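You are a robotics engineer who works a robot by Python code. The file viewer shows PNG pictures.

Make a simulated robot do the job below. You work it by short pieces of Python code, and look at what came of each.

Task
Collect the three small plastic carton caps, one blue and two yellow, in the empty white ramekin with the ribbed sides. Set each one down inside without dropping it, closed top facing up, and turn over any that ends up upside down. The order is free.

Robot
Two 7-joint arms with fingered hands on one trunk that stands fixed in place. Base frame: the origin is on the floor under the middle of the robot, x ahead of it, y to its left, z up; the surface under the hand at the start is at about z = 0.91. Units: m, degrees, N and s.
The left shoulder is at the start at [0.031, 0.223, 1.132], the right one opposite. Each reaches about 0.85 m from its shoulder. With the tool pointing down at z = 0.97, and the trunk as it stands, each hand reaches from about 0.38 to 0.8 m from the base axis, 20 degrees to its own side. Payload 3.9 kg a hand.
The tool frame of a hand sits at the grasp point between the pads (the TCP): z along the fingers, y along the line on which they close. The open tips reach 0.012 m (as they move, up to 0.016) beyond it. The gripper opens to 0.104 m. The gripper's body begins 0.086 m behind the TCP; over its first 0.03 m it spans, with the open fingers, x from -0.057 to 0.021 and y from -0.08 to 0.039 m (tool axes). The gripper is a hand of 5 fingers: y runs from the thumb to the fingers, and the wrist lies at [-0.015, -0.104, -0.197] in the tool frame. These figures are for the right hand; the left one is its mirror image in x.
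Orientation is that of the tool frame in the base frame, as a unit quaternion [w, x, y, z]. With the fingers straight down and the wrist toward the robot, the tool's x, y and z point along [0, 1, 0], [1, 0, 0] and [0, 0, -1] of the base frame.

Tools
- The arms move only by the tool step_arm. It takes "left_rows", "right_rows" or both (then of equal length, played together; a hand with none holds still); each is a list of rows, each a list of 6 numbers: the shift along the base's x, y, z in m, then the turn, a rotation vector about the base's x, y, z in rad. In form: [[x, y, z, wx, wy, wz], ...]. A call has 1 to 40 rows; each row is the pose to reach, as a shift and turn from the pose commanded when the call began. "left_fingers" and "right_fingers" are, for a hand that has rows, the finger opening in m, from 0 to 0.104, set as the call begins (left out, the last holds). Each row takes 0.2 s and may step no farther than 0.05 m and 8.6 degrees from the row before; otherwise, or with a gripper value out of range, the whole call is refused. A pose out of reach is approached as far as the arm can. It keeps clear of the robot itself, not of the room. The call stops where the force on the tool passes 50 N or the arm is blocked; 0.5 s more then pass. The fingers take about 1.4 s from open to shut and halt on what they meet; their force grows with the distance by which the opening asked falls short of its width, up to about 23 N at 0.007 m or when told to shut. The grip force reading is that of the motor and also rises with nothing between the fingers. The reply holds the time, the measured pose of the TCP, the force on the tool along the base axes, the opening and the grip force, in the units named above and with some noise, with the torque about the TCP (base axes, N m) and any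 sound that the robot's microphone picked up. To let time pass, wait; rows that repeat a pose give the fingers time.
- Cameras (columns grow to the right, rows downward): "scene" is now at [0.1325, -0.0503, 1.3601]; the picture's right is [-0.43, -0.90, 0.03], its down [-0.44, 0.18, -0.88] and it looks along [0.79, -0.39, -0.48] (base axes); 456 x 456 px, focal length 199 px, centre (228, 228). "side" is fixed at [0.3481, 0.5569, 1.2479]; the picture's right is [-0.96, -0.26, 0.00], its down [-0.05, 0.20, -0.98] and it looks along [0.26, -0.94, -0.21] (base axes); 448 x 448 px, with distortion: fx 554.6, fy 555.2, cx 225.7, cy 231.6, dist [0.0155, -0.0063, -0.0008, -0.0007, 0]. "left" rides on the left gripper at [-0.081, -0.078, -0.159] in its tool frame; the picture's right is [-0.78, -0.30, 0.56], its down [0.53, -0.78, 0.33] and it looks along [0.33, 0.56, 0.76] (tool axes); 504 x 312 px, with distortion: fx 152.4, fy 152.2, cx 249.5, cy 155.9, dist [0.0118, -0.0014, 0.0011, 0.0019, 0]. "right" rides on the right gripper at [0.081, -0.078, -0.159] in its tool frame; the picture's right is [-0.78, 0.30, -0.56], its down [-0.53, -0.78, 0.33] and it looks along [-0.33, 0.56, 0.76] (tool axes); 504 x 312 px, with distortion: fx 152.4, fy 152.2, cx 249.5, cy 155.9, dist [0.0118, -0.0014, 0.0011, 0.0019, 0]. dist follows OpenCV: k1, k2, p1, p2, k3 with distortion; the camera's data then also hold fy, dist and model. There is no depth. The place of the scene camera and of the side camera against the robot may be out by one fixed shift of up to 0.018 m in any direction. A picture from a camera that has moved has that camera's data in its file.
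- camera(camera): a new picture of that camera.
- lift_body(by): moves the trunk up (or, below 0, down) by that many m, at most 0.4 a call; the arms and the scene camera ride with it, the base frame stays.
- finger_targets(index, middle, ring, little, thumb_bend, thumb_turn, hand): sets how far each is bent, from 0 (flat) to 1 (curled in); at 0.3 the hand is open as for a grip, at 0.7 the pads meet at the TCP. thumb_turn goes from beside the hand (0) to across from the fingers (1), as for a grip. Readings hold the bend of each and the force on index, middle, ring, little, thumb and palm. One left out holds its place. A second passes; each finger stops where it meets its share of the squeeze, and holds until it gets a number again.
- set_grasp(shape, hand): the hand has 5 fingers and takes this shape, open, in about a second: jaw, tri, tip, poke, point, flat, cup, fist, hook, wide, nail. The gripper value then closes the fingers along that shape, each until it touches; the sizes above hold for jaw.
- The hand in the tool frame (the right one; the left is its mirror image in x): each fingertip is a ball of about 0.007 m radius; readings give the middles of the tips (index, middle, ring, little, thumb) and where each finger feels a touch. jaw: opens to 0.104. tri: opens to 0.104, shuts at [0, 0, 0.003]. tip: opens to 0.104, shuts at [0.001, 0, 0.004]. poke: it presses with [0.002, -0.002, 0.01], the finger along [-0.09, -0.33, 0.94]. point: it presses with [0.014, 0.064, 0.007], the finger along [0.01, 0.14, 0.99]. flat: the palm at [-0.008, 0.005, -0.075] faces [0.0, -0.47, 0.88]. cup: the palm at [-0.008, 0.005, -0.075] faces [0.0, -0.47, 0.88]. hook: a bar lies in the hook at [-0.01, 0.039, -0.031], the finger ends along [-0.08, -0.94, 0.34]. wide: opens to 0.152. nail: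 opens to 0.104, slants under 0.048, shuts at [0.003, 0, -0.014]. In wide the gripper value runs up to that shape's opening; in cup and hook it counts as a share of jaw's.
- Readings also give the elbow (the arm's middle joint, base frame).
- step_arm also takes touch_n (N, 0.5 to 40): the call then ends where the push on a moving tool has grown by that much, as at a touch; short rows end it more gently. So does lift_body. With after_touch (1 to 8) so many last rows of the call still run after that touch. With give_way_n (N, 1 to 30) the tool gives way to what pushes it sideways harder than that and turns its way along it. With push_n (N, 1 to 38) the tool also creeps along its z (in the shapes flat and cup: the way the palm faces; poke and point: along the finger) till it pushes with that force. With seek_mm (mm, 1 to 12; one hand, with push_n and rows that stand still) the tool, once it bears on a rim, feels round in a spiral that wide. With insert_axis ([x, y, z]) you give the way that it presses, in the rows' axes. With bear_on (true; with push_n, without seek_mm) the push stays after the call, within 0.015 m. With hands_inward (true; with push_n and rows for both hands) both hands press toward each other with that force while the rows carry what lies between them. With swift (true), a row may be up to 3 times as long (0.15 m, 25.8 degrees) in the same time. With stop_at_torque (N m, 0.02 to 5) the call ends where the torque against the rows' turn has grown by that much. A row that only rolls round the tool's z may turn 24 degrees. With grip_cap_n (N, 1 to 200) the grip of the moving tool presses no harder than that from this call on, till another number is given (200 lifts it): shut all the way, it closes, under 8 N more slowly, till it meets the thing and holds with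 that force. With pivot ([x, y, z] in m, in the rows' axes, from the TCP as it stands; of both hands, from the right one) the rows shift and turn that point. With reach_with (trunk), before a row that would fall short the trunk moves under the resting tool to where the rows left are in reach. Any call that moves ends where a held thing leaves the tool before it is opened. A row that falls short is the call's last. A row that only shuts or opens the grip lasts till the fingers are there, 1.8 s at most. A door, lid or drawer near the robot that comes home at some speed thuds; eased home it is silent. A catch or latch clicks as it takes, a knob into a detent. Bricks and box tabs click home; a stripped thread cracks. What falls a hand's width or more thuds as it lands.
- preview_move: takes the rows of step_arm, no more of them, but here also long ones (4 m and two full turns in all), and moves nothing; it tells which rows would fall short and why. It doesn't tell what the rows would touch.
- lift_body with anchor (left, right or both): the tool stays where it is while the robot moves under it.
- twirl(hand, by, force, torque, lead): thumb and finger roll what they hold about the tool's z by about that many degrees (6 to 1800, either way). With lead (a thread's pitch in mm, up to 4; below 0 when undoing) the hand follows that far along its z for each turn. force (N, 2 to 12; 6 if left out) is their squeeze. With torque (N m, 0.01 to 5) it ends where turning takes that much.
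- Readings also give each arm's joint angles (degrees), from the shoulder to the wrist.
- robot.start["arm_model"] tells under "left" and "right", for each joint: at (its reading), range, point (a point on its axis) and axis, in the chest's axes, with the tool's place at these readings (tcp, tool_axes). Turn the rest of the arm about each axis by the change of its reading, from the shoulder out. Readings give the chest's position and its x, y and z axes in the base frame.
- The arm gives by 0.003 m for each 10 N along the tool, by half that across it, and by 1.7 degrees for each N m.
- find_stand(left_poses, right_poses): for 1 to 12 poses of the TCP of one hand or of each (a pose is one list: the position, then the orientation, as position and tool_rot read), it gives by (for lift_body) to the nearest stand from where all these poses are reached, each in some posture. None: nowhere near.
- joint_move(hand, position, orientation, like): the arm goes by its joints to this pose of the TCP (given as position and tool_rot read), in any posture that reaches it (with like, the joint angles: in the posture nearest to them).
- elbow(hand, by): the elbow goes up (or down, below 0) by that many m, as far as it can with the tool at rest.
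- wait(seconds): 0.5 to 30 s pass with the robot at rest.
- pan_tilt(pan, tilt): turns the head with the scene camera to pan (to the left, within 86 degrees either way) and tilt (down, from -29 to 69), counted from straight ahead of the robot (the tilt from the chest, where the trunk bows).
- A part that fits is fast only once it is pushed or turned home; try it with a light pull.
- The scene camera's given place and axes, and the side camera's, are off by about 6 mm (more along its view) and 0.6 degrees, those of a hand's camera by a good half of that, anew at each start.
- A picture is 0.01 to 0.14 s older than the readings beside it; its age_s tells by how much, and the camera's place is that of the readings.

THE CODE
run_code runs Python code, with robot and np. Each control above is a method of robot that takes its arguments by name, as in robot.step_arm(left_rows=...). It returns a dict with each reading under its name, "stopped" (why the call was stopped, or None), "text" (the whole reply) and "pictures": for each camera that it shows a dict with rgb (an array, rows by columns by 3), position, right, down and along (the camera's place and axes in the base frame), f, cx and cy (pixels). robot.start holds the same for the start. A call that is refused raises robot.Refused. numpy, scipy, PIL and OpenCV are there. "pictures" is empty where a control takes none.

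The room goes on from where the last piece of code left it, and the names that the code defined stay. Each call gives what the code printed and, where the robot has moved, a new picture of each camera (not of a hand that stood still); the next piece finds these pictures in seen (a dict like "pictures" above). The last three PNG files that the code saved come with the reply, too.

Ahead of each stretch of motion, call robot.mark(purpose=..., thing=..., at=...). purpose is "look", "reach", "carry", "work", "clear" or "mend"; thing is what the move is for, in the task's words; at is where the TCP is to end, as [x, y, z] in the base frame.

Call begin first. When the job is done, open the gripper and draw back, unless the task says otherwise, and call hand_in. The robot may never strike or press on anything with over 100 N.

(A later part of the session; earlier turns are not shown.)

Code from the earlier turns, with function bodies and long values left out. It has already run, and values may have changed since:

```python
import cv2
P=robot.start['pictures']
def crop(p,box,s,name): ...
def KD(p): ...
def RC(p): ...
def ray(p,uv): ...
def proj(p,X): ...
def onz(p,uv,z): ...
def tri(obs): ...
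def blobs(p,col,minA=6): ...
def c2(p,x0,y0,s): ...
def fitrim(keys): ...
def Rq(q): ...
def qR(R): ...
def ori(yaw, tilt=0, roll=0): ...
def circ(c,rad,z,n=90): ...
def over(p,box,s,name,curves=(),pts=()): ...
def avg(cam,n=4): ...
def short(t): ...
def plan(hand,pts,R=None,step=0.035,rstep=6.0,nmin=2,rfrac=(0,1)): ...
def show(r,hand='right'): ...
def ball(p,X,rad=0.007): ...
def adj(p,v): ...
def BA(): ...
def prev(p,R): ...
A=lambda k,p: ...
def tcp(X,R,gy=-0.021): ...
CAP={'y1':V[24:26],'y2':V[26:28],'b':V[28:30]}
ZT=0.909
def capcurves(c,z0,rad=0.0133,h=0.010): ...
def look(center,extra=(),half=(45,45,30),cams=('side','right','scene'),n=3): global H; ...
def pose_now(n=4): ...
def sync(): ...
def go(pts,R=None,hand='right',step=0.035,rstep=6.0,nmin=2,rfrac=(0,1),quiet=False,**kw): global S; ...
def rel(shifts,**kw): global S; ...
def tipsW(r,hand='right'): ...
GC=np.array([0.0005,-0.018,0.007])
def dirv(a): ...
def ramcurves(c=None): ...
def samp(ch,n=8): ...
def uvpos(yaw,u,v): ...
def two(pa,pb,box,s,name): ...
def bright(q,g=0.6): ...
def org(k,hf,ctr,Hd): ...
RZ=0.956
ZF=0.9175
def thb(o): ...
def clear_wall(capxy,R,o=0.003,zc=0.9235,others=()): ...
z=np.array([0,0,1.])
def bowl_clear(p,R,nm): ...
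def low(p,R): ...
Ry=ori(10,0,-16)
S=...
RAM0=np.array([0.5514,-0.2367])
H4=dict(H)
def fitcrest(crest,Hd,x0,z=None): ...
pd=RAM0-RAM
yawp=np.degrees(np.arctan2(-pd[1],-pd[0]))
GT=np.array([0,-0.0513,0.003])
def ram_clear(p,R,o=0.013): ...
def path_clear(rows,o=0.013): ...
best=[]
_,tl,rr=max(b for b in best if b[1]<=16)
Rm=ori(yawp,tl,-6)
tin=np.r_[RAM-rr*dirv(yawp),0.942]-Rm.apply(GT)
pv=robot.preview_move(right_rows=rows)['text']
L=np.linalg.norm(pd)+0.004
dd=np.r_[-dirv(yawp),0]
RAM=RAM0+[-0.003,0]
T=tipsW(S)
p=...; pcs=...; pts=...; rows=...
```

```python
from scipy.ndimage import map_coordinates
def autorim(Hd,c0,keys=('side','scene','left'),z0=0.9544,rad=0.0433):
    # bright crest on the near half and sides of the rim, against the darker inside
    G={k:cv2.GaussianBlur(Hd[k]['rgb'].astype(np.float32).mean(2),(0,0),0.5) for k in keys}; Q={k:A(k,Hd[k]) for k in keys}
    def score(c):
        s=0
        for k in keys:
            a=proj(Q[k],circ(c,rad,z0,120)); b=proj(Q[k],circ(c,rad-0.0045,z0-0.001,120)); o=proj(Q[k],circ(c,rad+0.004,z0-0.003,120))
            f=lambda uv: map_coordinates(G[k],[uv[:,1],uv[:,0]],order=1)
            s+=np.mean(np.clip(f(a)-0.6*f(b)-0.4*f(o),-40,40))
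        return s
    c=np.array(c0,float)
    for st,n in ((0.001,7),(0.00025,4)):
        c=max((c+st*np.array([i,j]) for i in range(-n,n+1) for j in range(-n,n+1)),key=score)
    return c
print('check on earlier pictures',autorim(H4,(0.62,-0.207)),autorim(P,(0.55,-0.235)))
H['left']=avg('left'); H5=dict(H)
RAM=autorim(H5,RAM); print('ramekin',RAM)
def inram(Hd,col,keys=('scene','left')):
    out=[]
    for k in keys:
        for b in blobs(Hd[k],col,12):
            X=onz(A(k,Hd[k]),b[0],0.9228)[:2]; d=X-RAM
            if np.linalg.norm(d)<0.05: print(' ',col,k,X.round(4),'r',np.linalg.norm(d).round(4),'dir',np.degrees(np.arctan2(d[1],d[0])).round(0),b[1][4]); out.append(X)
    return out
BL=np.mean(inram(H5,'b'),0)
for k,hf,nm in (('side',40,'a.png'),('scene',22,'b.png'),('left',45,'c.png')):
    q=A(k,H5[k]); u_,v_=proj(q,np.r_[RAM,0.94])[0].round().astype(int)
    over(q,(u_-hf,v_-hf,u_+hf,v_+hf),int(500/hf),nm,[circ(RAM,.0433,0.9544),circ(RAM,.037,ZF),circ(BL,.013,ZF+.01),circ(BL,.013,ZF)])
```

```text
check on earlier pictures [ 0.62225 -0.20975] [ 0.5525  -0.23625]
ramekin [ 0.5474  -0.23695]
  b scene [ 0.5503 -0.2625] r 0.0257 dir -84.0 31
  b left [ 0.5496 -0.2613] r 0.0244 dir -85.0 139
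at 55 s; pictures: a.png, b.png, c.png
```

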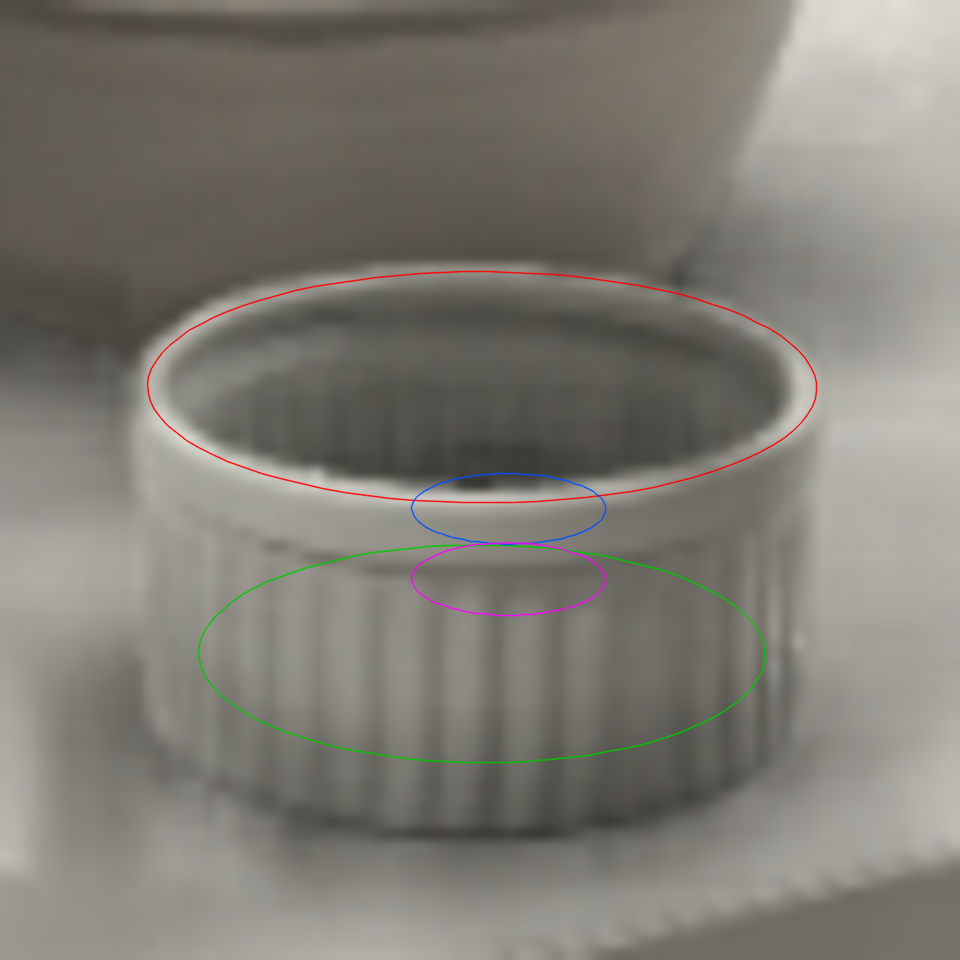

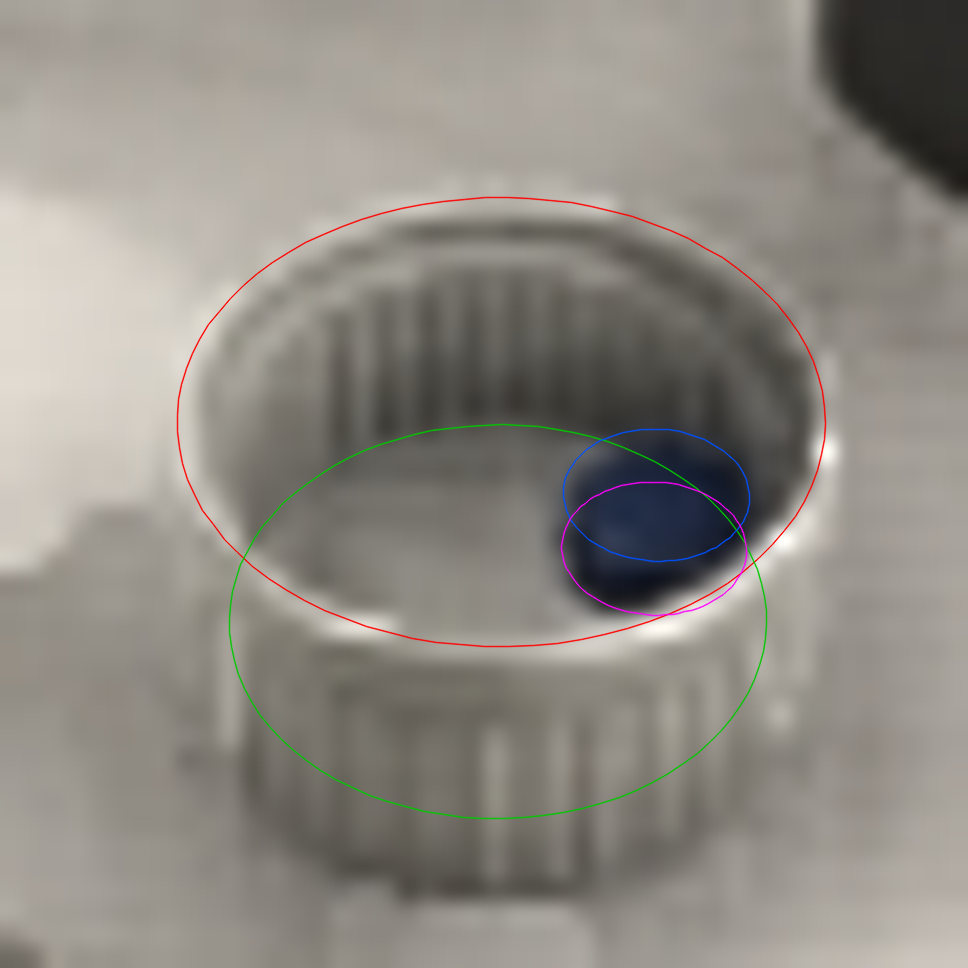

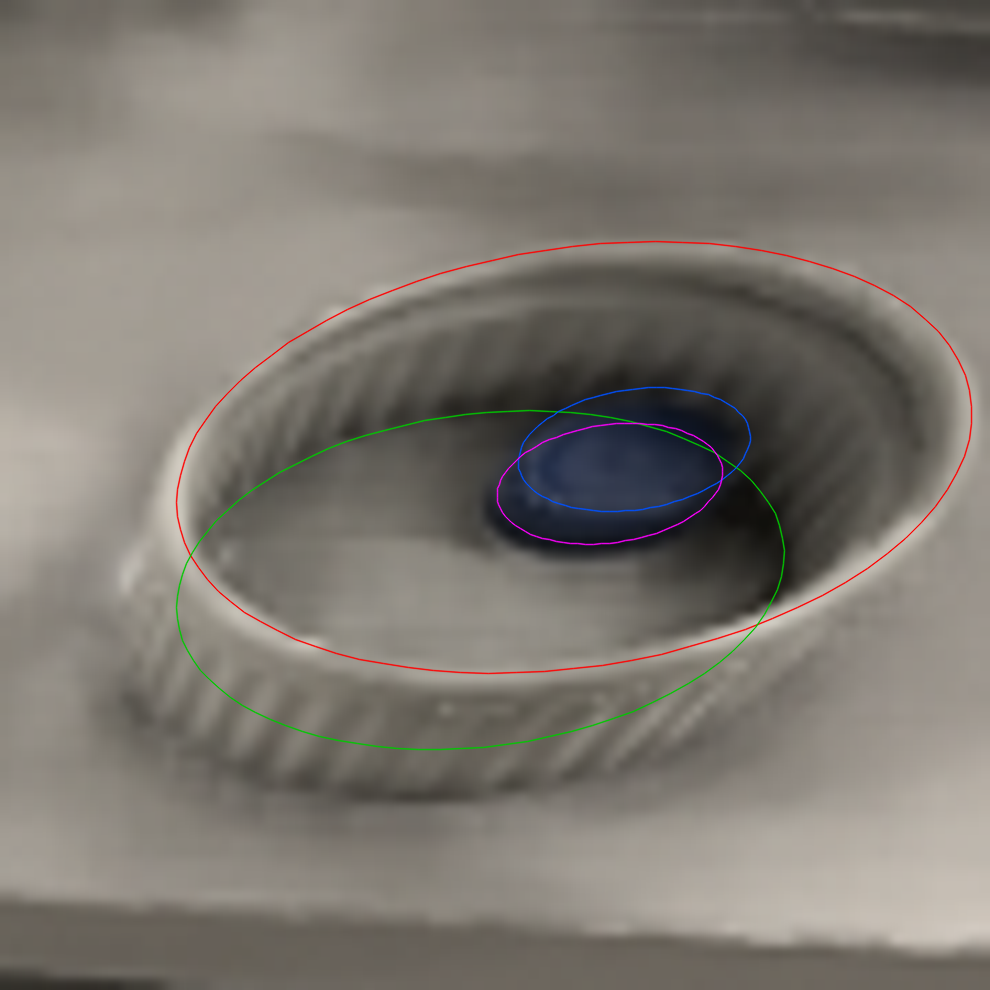

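```python
RAM=np.array([0.5478,-0.2366]); BL=RAM+0.0232*dirv(-85)
def bestuv(yaw,tilt,roll,side,vs,others,o=0.004):
    Rr=ori(yaw,tilt,roll); res=[]
    for v in vs:
        m,u_=max(((clear_wall(uvpos(yaw,u_,side*v),Rr,o).min(),u_) for u_ in np.arange(-0.004,0.0081,0.0005)))
        c=uvpos(yaw,u_,side*v); d=c-RAM
        res.append(dict(v=v,u=round(float(u_),4),dir=round(float(np.degrees(np.arctan2(d[1],d[0])))%360),cl=clear_wall(c,Rr,o,others=others).tolist(),gaps=[round(float(np.linalg.norm(c-x)-0.026)*1000,1) for x in others]))
    return res
sync()
for yaw in (-100,-106,-112,-118):
    Rr=ori(yaw,5,-16); pp=np.r_[uvpos(yaw,0.004,-0.0155),0.9235]-Rr.apply(GC)
    print(yaw,bestuv(yaw,5,-16,-1,(0.0155,),[BL]),'|',short(prev(pp,Rr))[:110],'|',short(prev(pp+[0,0,0.055],Rr))[:110])
Y2=RAM+0.016*dirv(176)
for yaw in (-35,-42,-49,-56):
    print(yaw,bestuv(yaw,5,24,1,(0.016,),[BL,Y2]))
```

```text
-100 [{'v': 0.0155, 'u': 0.004, 'dir': 184, 'cl': [-0.2, -0.0, -0.7, 27.6], 'gaps': [2.3]}] | ok | ok
-106 [{'v': 0.0155, 'u': 0.004, 'dir': 178, 'cl': [-0.2, -0.0, 1.3, 28.1], 'gaps': [3.6]}] | ok | ok
-112 [{'v': 0.0155, 'u': 0.004, 'dir': 172, 'cl': [-0.2, -0.0, 3.4, 28.4], 'gaps': [4.9]}] | ok | ok
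-118 [{'v': 0.0155, 'u': 0.004, 'dir': 166, 'cl': [-0.2, -0.0, 5.4, 28.5], 'gaps': [6.1]}] | ok | ok
-35 [{'v': 0.016, 'u': 0.0025, 'dir': 46, 'cl': [0.8, 0.4, 14.4, 22.3, 26.6, 0.3], 'gaps': [10.0, 3.2]}]
-42 [{'v': 0.016, 'u': 0.0025, 'dir': 39, 'cl': [0.8, 0.4, 12.2, 22.4, 27.2, 2.1], 'gaps': [9.0, 3.9]}]
-49 [{'v': 0.016, 'u': 0.0025, 'dir': 32, 'cl': [0.8, 0.4, 10.1, 22.4, 27.7, 3.9], 'gaps': [7.8, 4.6]}]
-56 [{'v': 0.016, 'u': 0.0025, 'dir': 25, 'cl': [0.8, 0.4, 7.8, 22.2, 27.9, 5.7], 'gaps': [6.5, 5.2]}]
at 55 s; pictures: scene, side
```

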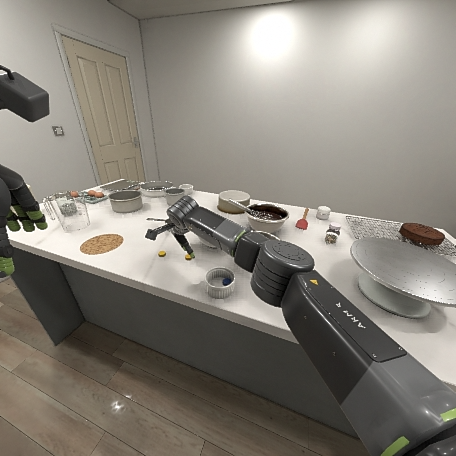

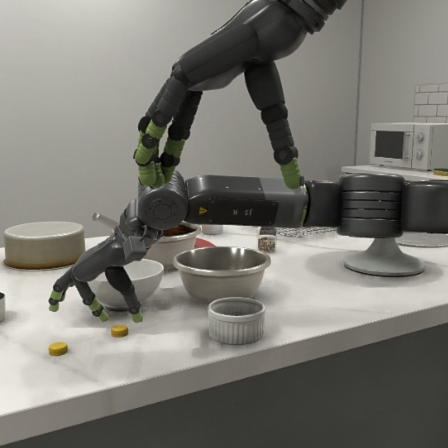

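```python
CAP['y2']=np.array([0.7262,-0.1905])
robot.mark(purpose="reach",thing="yellow carton cap",at=list(tcp([*CAP['y2'],0.9178],Ry,-0.0225).round(4)))
p,R=sync()
d=tcp([*CAP['y2'],0.9150],R,-0.0222)-p; print(d.round(4))
fr=[0.2,0.42,0.62,0.76,0.85,0.93,1.0]; fl=[0.3,0.6,0.85,1,1,1,1]
rel([[d[0]*a,d[1]*a,d[2]*b] for a,b in zip(fl,fr)],touch_n=2.0,grip_cap_n=6)
print(tipsW(S)[[0,4]].round(4))
look([*CAP['y2'],0.92],capcurves(CAP['y2'],ZT),half=(40,35),cams=('side','right'))
```

```text
[-0.0017  0.0011 -0.0213]
t 56.9 stopped stopped in row 7 (right hand): the force on the tool changed by as much as was asked; the commanded pose now lies on the row's line, as far along as the tool got
   position [0.751, -0.1852, 0.9226]
   tool_rot [0.107, 0.636, 0.759, -0.089]
   ft_force [0.0, -0.1, 1.0]
   ft_torque [0.01, -0.02, -0.02]
   finger_gap 0.0365
   grip_force 0.3
   bend [0.72, 0.15, 0.15, 0.16, 0.35, 0.98]
   finger forces [1.2, 0.1, 0.0, 0.0, 0.1, 0.1]
   fingertips [[0.0035, -0.0004, 0.002], [-0.0107, 0.0855, -0.0032], [-0.0311, 0.0802, -0.0084], [-0.0477, 0.0659, -0.0252], [-0.0001, -0.0522, 0.0025]]
   joint angles [89.4, 12.0, -78.8, 37.2, -125.8, 60.0, -164.7]
   ['right_touch: [[0.0065, 0.0021, 0.0112], -, -, -, -]', "right joints allow a turn about the tool's z of: [40.0, 0.0]", 'chest position: [-0.0071, 0.0002, 1.1353]', "stopped in row 7 (right hand): the force on the tool changed by as much as was asked; the commanded pose now lies on the row's line, as far along as the tool got"]
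   settled [ 0.7495 -0.1854  0.9216]
[[ 0.7486 -0.1827  0.9187]
 [ 0.6982 -0.1952  0.9191]]
at 57 s; pictures: scene, right, side, a.png, b.png
```

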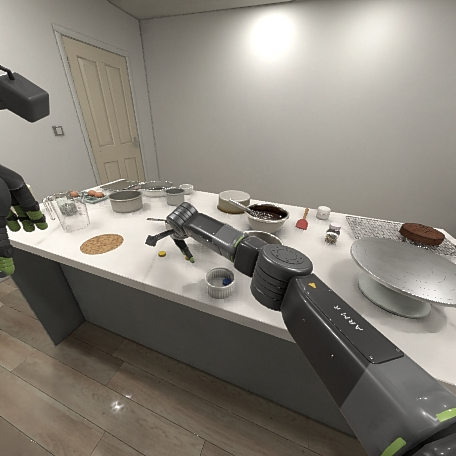

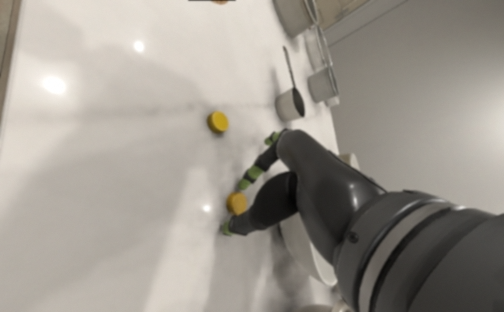

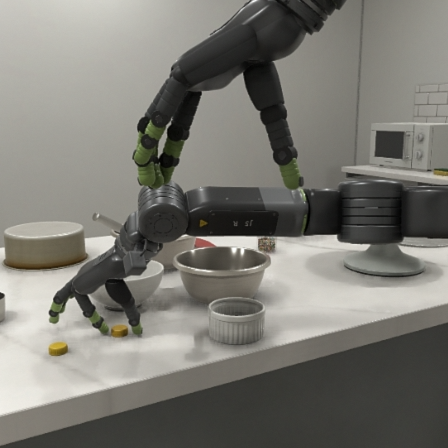

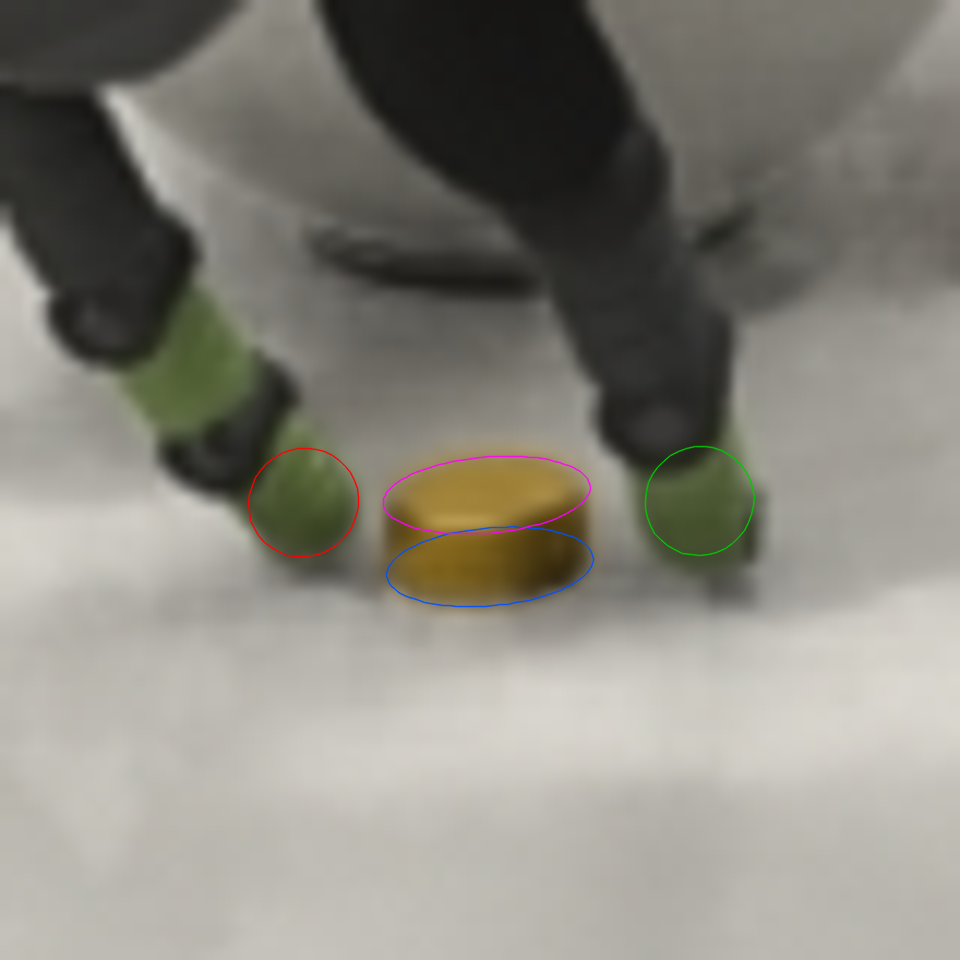

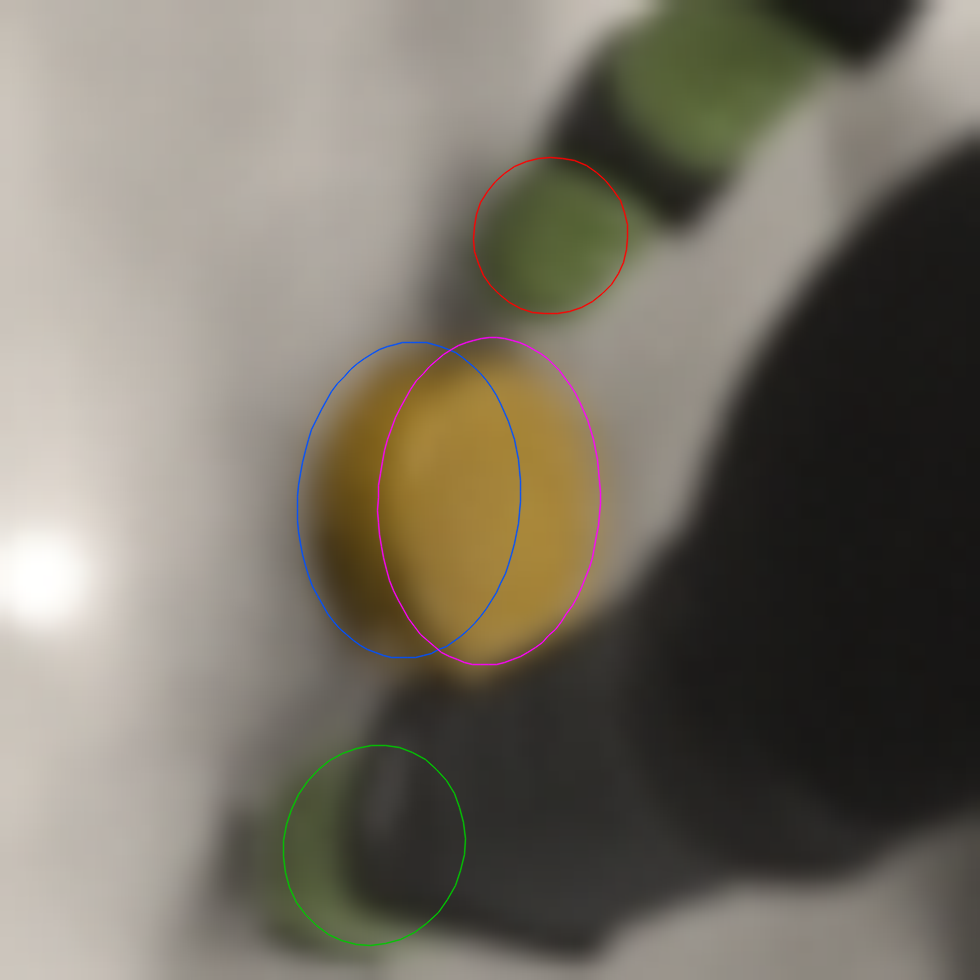

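```python
rel([[-0.0006,-0.001,0],[-0.0012,-0.002,0]])
print(tipsW(S)[[0,4]].round(4))
if not S['stopped']:
    S=robot.finger_targets(thumb_bend=0.56,hand='right'); show(S)
look([*CAP['y2'],0.92],capcurves(CAP['y2'],ZT),half=(40,35),cams=('side','right'))
```

```text
t 58.2 stopped None
   position [0.7507, -0.1891, 0.9215]
   tool_rot [0.107, 0.636, 0.759, -0.089]
   ft_force [-0.3, 0.4, 2.2]
   ft_torque [0.03, 0.0, -0.01]
   finger_gap 0.0365
   grip_force 0.7
   bend [0.72, 0.15, 0.15, 0.16, 0.35, 0.98]
   finger forces [1.1, 0.0, 0.0, 0.0, 0.0, 0.0]
   fingertips [[0.0035, -0.0004, 0.002], [-0.0107, 0.0855, -0.0032], [-0.0311, 0.0802, -0.0084], [-0.0477, 0.0659, -0.0252], [-0.0001, -0.0522, 0.0025]]
   joint angles [89.3, 12.6, -78.8, 37.7, -125.7, 60.1, -164.8]
   ['right_touch: [[0.0061, 0.0016, 0.011], -, -, -, -]', "right joints allow a turn about the tool's z of: [40.0, 0.0]", 'chest position: [-0.0071, 0.0001, 1.1353]']
   settled [ 0.7483 -0.1891  0.9215]
[[ 0.7474 -0.1864  0.9186]
 [ 0.697  -0.199   0.9191]]
t 59.4 stopped None
   position [0.7497, -0.1887, 0.9228]
   tool_rot [0.106, 0.635, 0.76, -0.091]
   ft_force [-0.7, -0.9, 4.1]
   ft_torque [-0.01, 0.19, 0.08]
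   finger_gap 0.0246
   grip_force 3.3
   bend [0.72, 0.15, 0.15, 0.16, 0.47, 0.98]
   finger forces [1.3, 0.1, 0.1, 0.0, 5.0, 0.0]
   fingertips [[0.0026, 0.0003, 0.0022], [-0.0107, 0.0855, -0.0032], [-0.0311, 0.0802, -0.0084], [-0.0477, 0.0659, -0.0252], [0.0021, -0.0392, 0.0041]]
   joint angles [89.5, 12.3, -78.7, 37.2, -125.4, 60.3, -165.3]
   ['right_mean force: [-0.66, -0.38, 2.54]', 'right_touch: [[0.0017, -0.0054, 0.0033], -, -, -, [0.0059, -0.0411, 0.0091]]', 'chest position: [-0.006, 0.0001, 1.1342]']
at 59 s; pictures: scene, right, side, a.png, b.png
```

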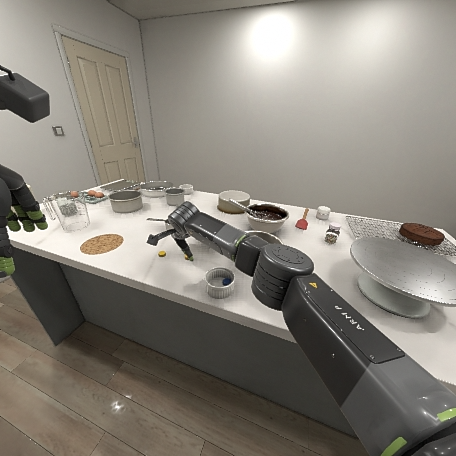

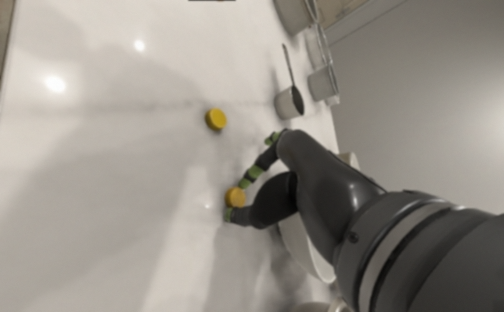

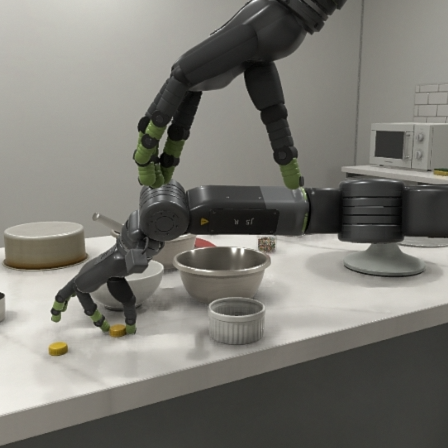

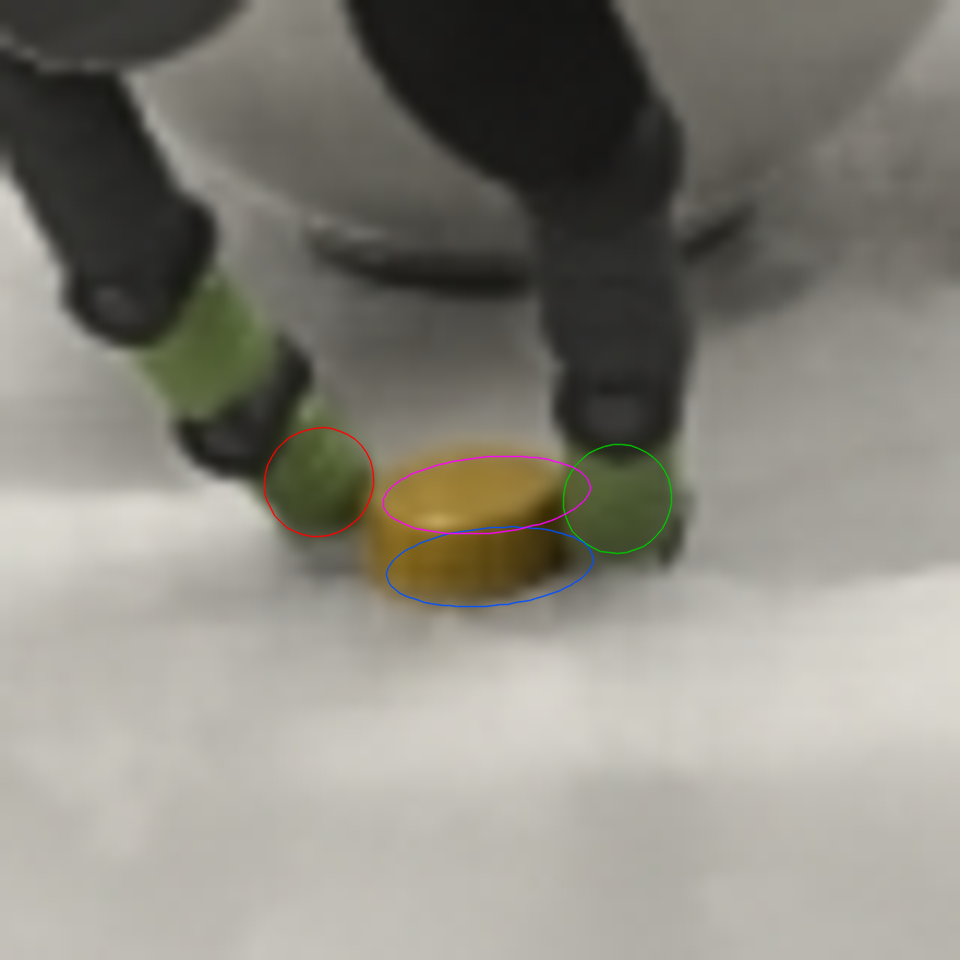

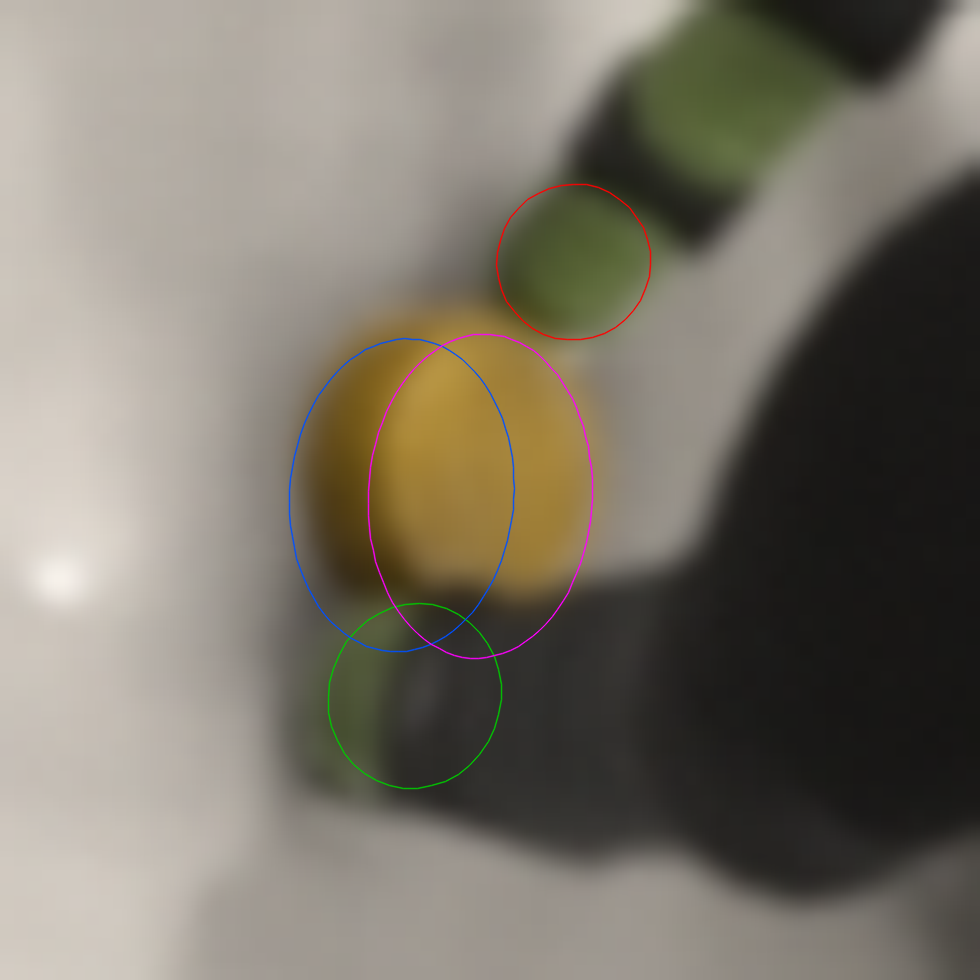

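```python
robot.mark(purpose="carry",thing="yellow carton cap",at=[0.527,-0.252,0.932])
rel([[0,0,z_] for z_ in (0.0015,0.003,0.006,0.012,0.021,0.03)])
p,R=sync(); G=p+R.apply(GC)
look(G,[circ(G,.013,G[2]-.005),circ(G,.013,G[2]+.005)],half=(40,35),cams=('side','right'))
```

```text
t 61.0 stopped None
   position [0.7499, -0.1867, 0.954]
   tool_rot [0.108, 0.635, 0.759, -0.089]
   ft_force [0.4, 0.8, -0.3]
   ft_torque [0.02, 0.0, 0.03]
   finger_gap 0.0232
   grip_force 3.4
   bend [0.71, 0.15, 0.15, 0.16, 0.53, 0.97]
   finger forces [2.9, 0.0, 0.0, 0.0, 2.8, 0.0]
   fingertips [[0.0032, 0.0022, 0.0035], [-0.0107, 0.0855, -0.0032], [-0.0311, 0.0802, -0.0084], [-0.0477, 0.0659, -0.0252], [0.0039, -0.0359, 0.004]]
   joint angles [92.1, 12.2, -78.3, 37.5, -124.4, 62.6, -166.1]
   ['right_touch: [[0.0025, -0.0026, 0.0034], -, -, -, [0.0035, -0.0295, 0.0046]]', "right joints allow a turn about the tool's z of: [40.0, 0.0]", 'chest position: [-0.0063, 0.0006, 1.1352]']
   settled [ 0.7487 -0.1873  0.9514]
at 61 s; pictures: scene, right, side, a.png, b.png
```

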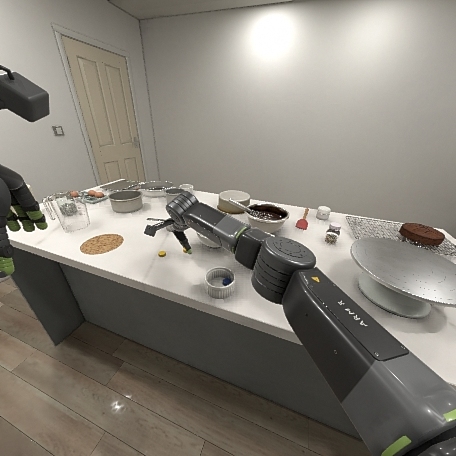

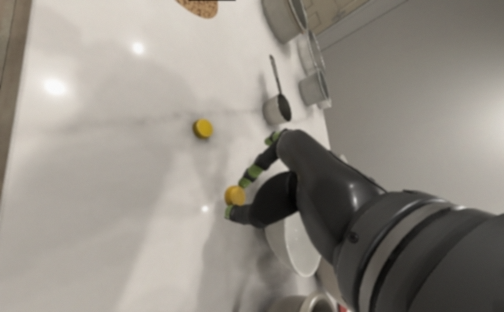

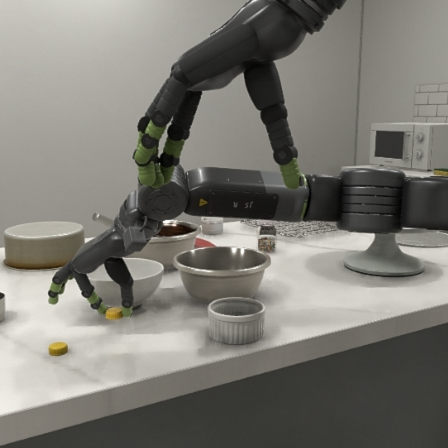

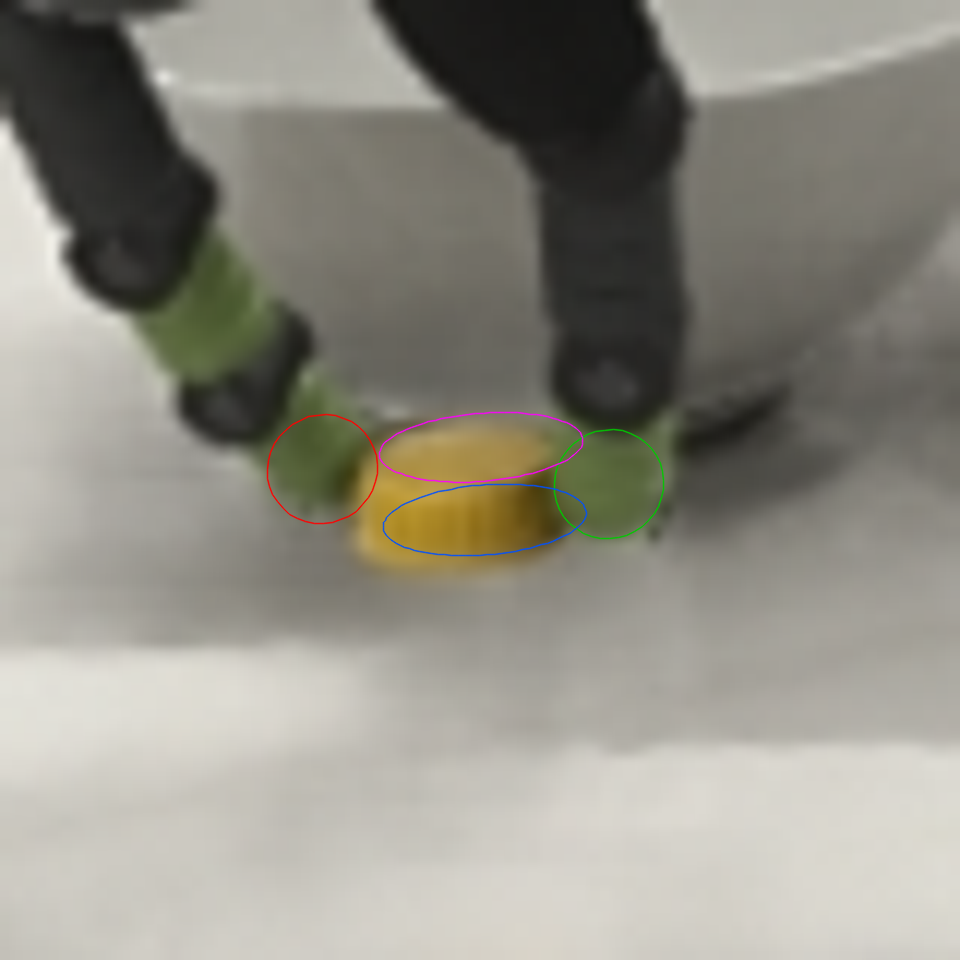

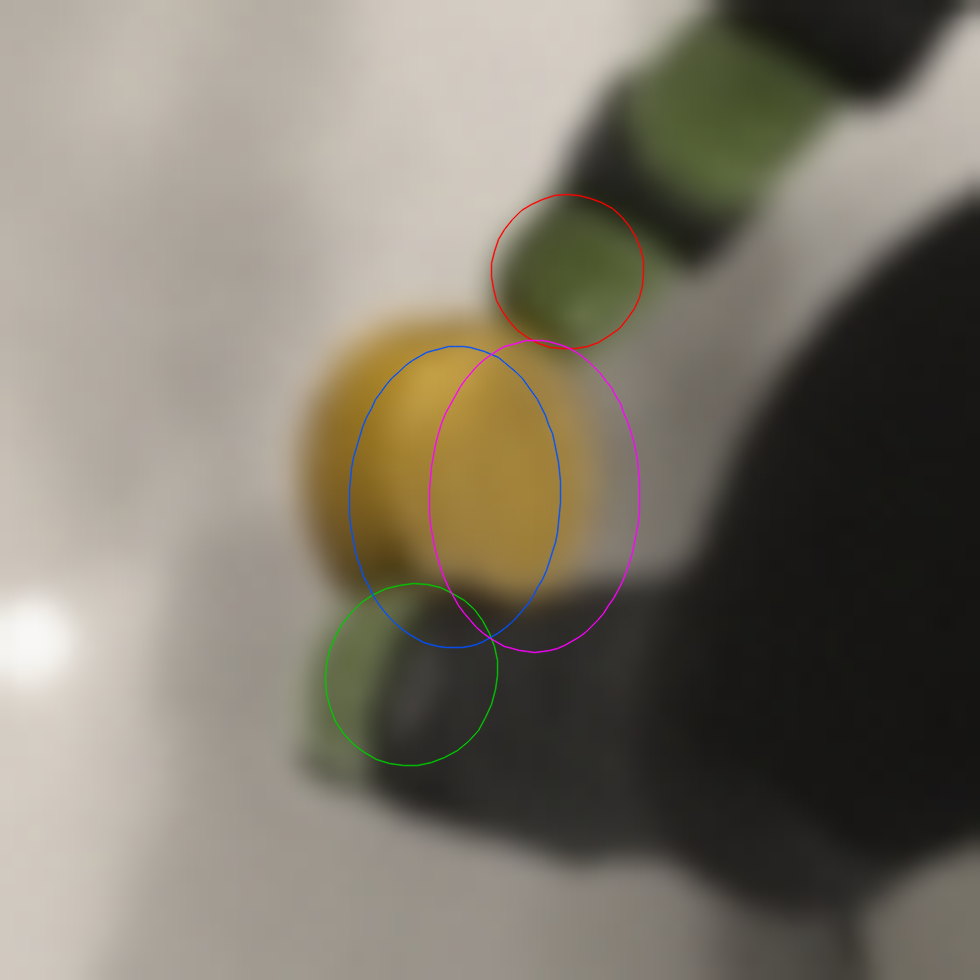

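```python
GC=np.array([0.0042,-0.016,0.0078])
IDX=[((0.003,0.0055,0.009),0.003),((0.003,0.001,0.003),0.006),((0.004,0.0075,-0.011),0.008),((0.005,0.0125,-0.025),0.0095),((0.006,0.015,-0.036),0.0095),((0.010,0.028,-0.072),0.009)]
def thb(o): return [((0.002,-0.0430-o*1.1,0.009),0.004),((0.003,-0.0365-o,0.004),0.0078),((0.002,-0.0425-o*0.6,-0.016),0.0095),((0.002,-0.043,-0.046),0.0095)]
for tl in (3,6): print(tl,bestuv(-110,tl,-16,-1,(0.012,0.014,0.0155),[BL],o=0.005))
YW=-110; Rp=ori(YW,5,-16)
end=np.r_[uvpos(YW,0.004,-0.012),0.973]-Rp.apply(GC)
p,R=sync()
pts=[p+[-0.02,0,0.035],[0.65,-0.21,1.015],[0.565,-0.24,1.01],end]
rows,_,_=plan('right',pts,Rp,0.03,7.5,rfrac=(0.08,0.92)); pcs=path_clear(rows,0); print([x[1:] for x in pcs])
pv=robot.preview_move(right_rows=rows)['text']; print(len(rows),pv)
if min(min(x[1:3]) for x in pcs)>12 and min(x[3] for x in pcs)>6 and 'every row' in pv:
    robot.mark(purpose="carry",thing="yellow carton cap",at=list((end+[0,0,-0.049]).round(4)))
    go(pts,Rp,step=0.03,rstep=7.5,rfrac=(0.08,0.92)); print(S['right_elbow'])
    p,R=sync(); G=p+R.apply(GC)
    look([*RAM,0.955],[circ(RAM,.0433,0.9544),circ(BL,.013,ZF+.01),circ(G,.013,G[2]+.005)],half=(55,55,28))
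```

```text
3 [{'v': 0.012, 'u': 0.004, 'dir': 178, 'cl': [0.6, 0.7, 2.5, 27.2], 'gaps': [1.7]}, {'v': 0.014, 'u': 0.004, 'dir': 176, 'cl': [0.2, 0.1, 4.3, 28.1], 'gaps': [3.3]}, {'v': 0.0155, 'u': 0.0045, 'dir': 176, 'cl': [-0.5, -0.3, 5.7, 28.5], 'gaps': [4.2]}]
6 [{'v': 0.012, 'u': 0.0055, 'dir': 185, 'cl': [0.9, 1.0, 3.0, 26.0], 'gaps': [0.8]}, {'v': 0.014, 'u': 0.0055, 'dir': 181, 'cl': [0.5, 0.4, 4.8, 26.9], 'gaps': [2.4]}, {'v': 0.0155, 'u': 0.0055, 'dir': 180, 'cl': [0.1, -0.2, 6.1, 27.7], 'gaps': [3.7]}]
[(29.9, 130.7, 109.9), (31.7, 129.1, 108.6), (34.6, 127.4, 107.0), (36.9, 127.7, 104.8), (34.0, 130.9, 101.6), (29.5, 134.5, 98.0), (27.7, 136.9, 93.7), (25.9, 131.6, 88.6), (26.2, 118.1, 83.1), (31.1, 105.1, 77.4), (35.4, 88.4, 71.9), (37.3, 73.9, 66.7), (40.1, 62.8, 61.7), (48.6, 51.9, 56.7), (63.2, 43.8, 51.8), (81.3, 40.3, 47.4), (101.0, 39.2, 43.6), (120.6, 38.9, 40.7), (128.8, 39.8, 38.6), (136.7, 43.0, 37.0), (143.4, 47.0, 33.8), (149.0, 52.0, 29.3), (153.2, 55.0, 25.0), (156.2, 55.8, 21.2), (158.6, 56.9, 18.1), (160.4, 58.1, 15.8)]
26 every row is in reach
right fingertips at the last pose, as now bent (base frame): [[0.531, -0.253, 0.98], [0.491, -0.326, 0.996], [0.478, -0.315, 1.007], [0.471, -0.296, 1.027], [0.544, -0.218, 0.975]]
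26 rows; aim [ 0.5282 -0.2499  0.983 ]
t 66.9 stopped None
   position [0.5297, -0.2501, 0.9839]
   tool_rot [0.018, 0.973, -0.179, -0.145]
   ft_force [0.0, 0.0, -0.4]
   ft_torque [-0.03, -0.01, -0.01]
   finger_gap 0.0229
   grip_force 2.3
   bend [0.71, 0.15, 0.15, 0.16, 0.53, 0.97]
   finger forces [2.9, 0.1, 0.0, 0.0, 2.8, 0.0]
   fingertips [[0.0032, 0.0022, 0.0035], [-0.0107, 0.0855, -0.0032], [-0.0311, 0.0802, -0.0084], [-0.0477, 0.0659, -0.0252], [0.0039, -0.0359, 0.004]]
   joint angles [114.3, 11.5, -133.6, 52.7, -67.4, 115.2, -48.8]
   ['right_touch: [[0.0032, -0.0025, 0.0033], -, -, -, [0.0033, -0.031, 0.0047]]', "right joints allow a turn about the tool's z of: [10.0, -130.0]", 'chest position: [-0.0088, 0.0002, 1.1403]']
   settled [ 0.5303 -0.2491  0.9827]
[0.3388, -0.2756, 1.2393]
at 67 s; pictures: scene, right, side, a.png, b.png, c.png
```

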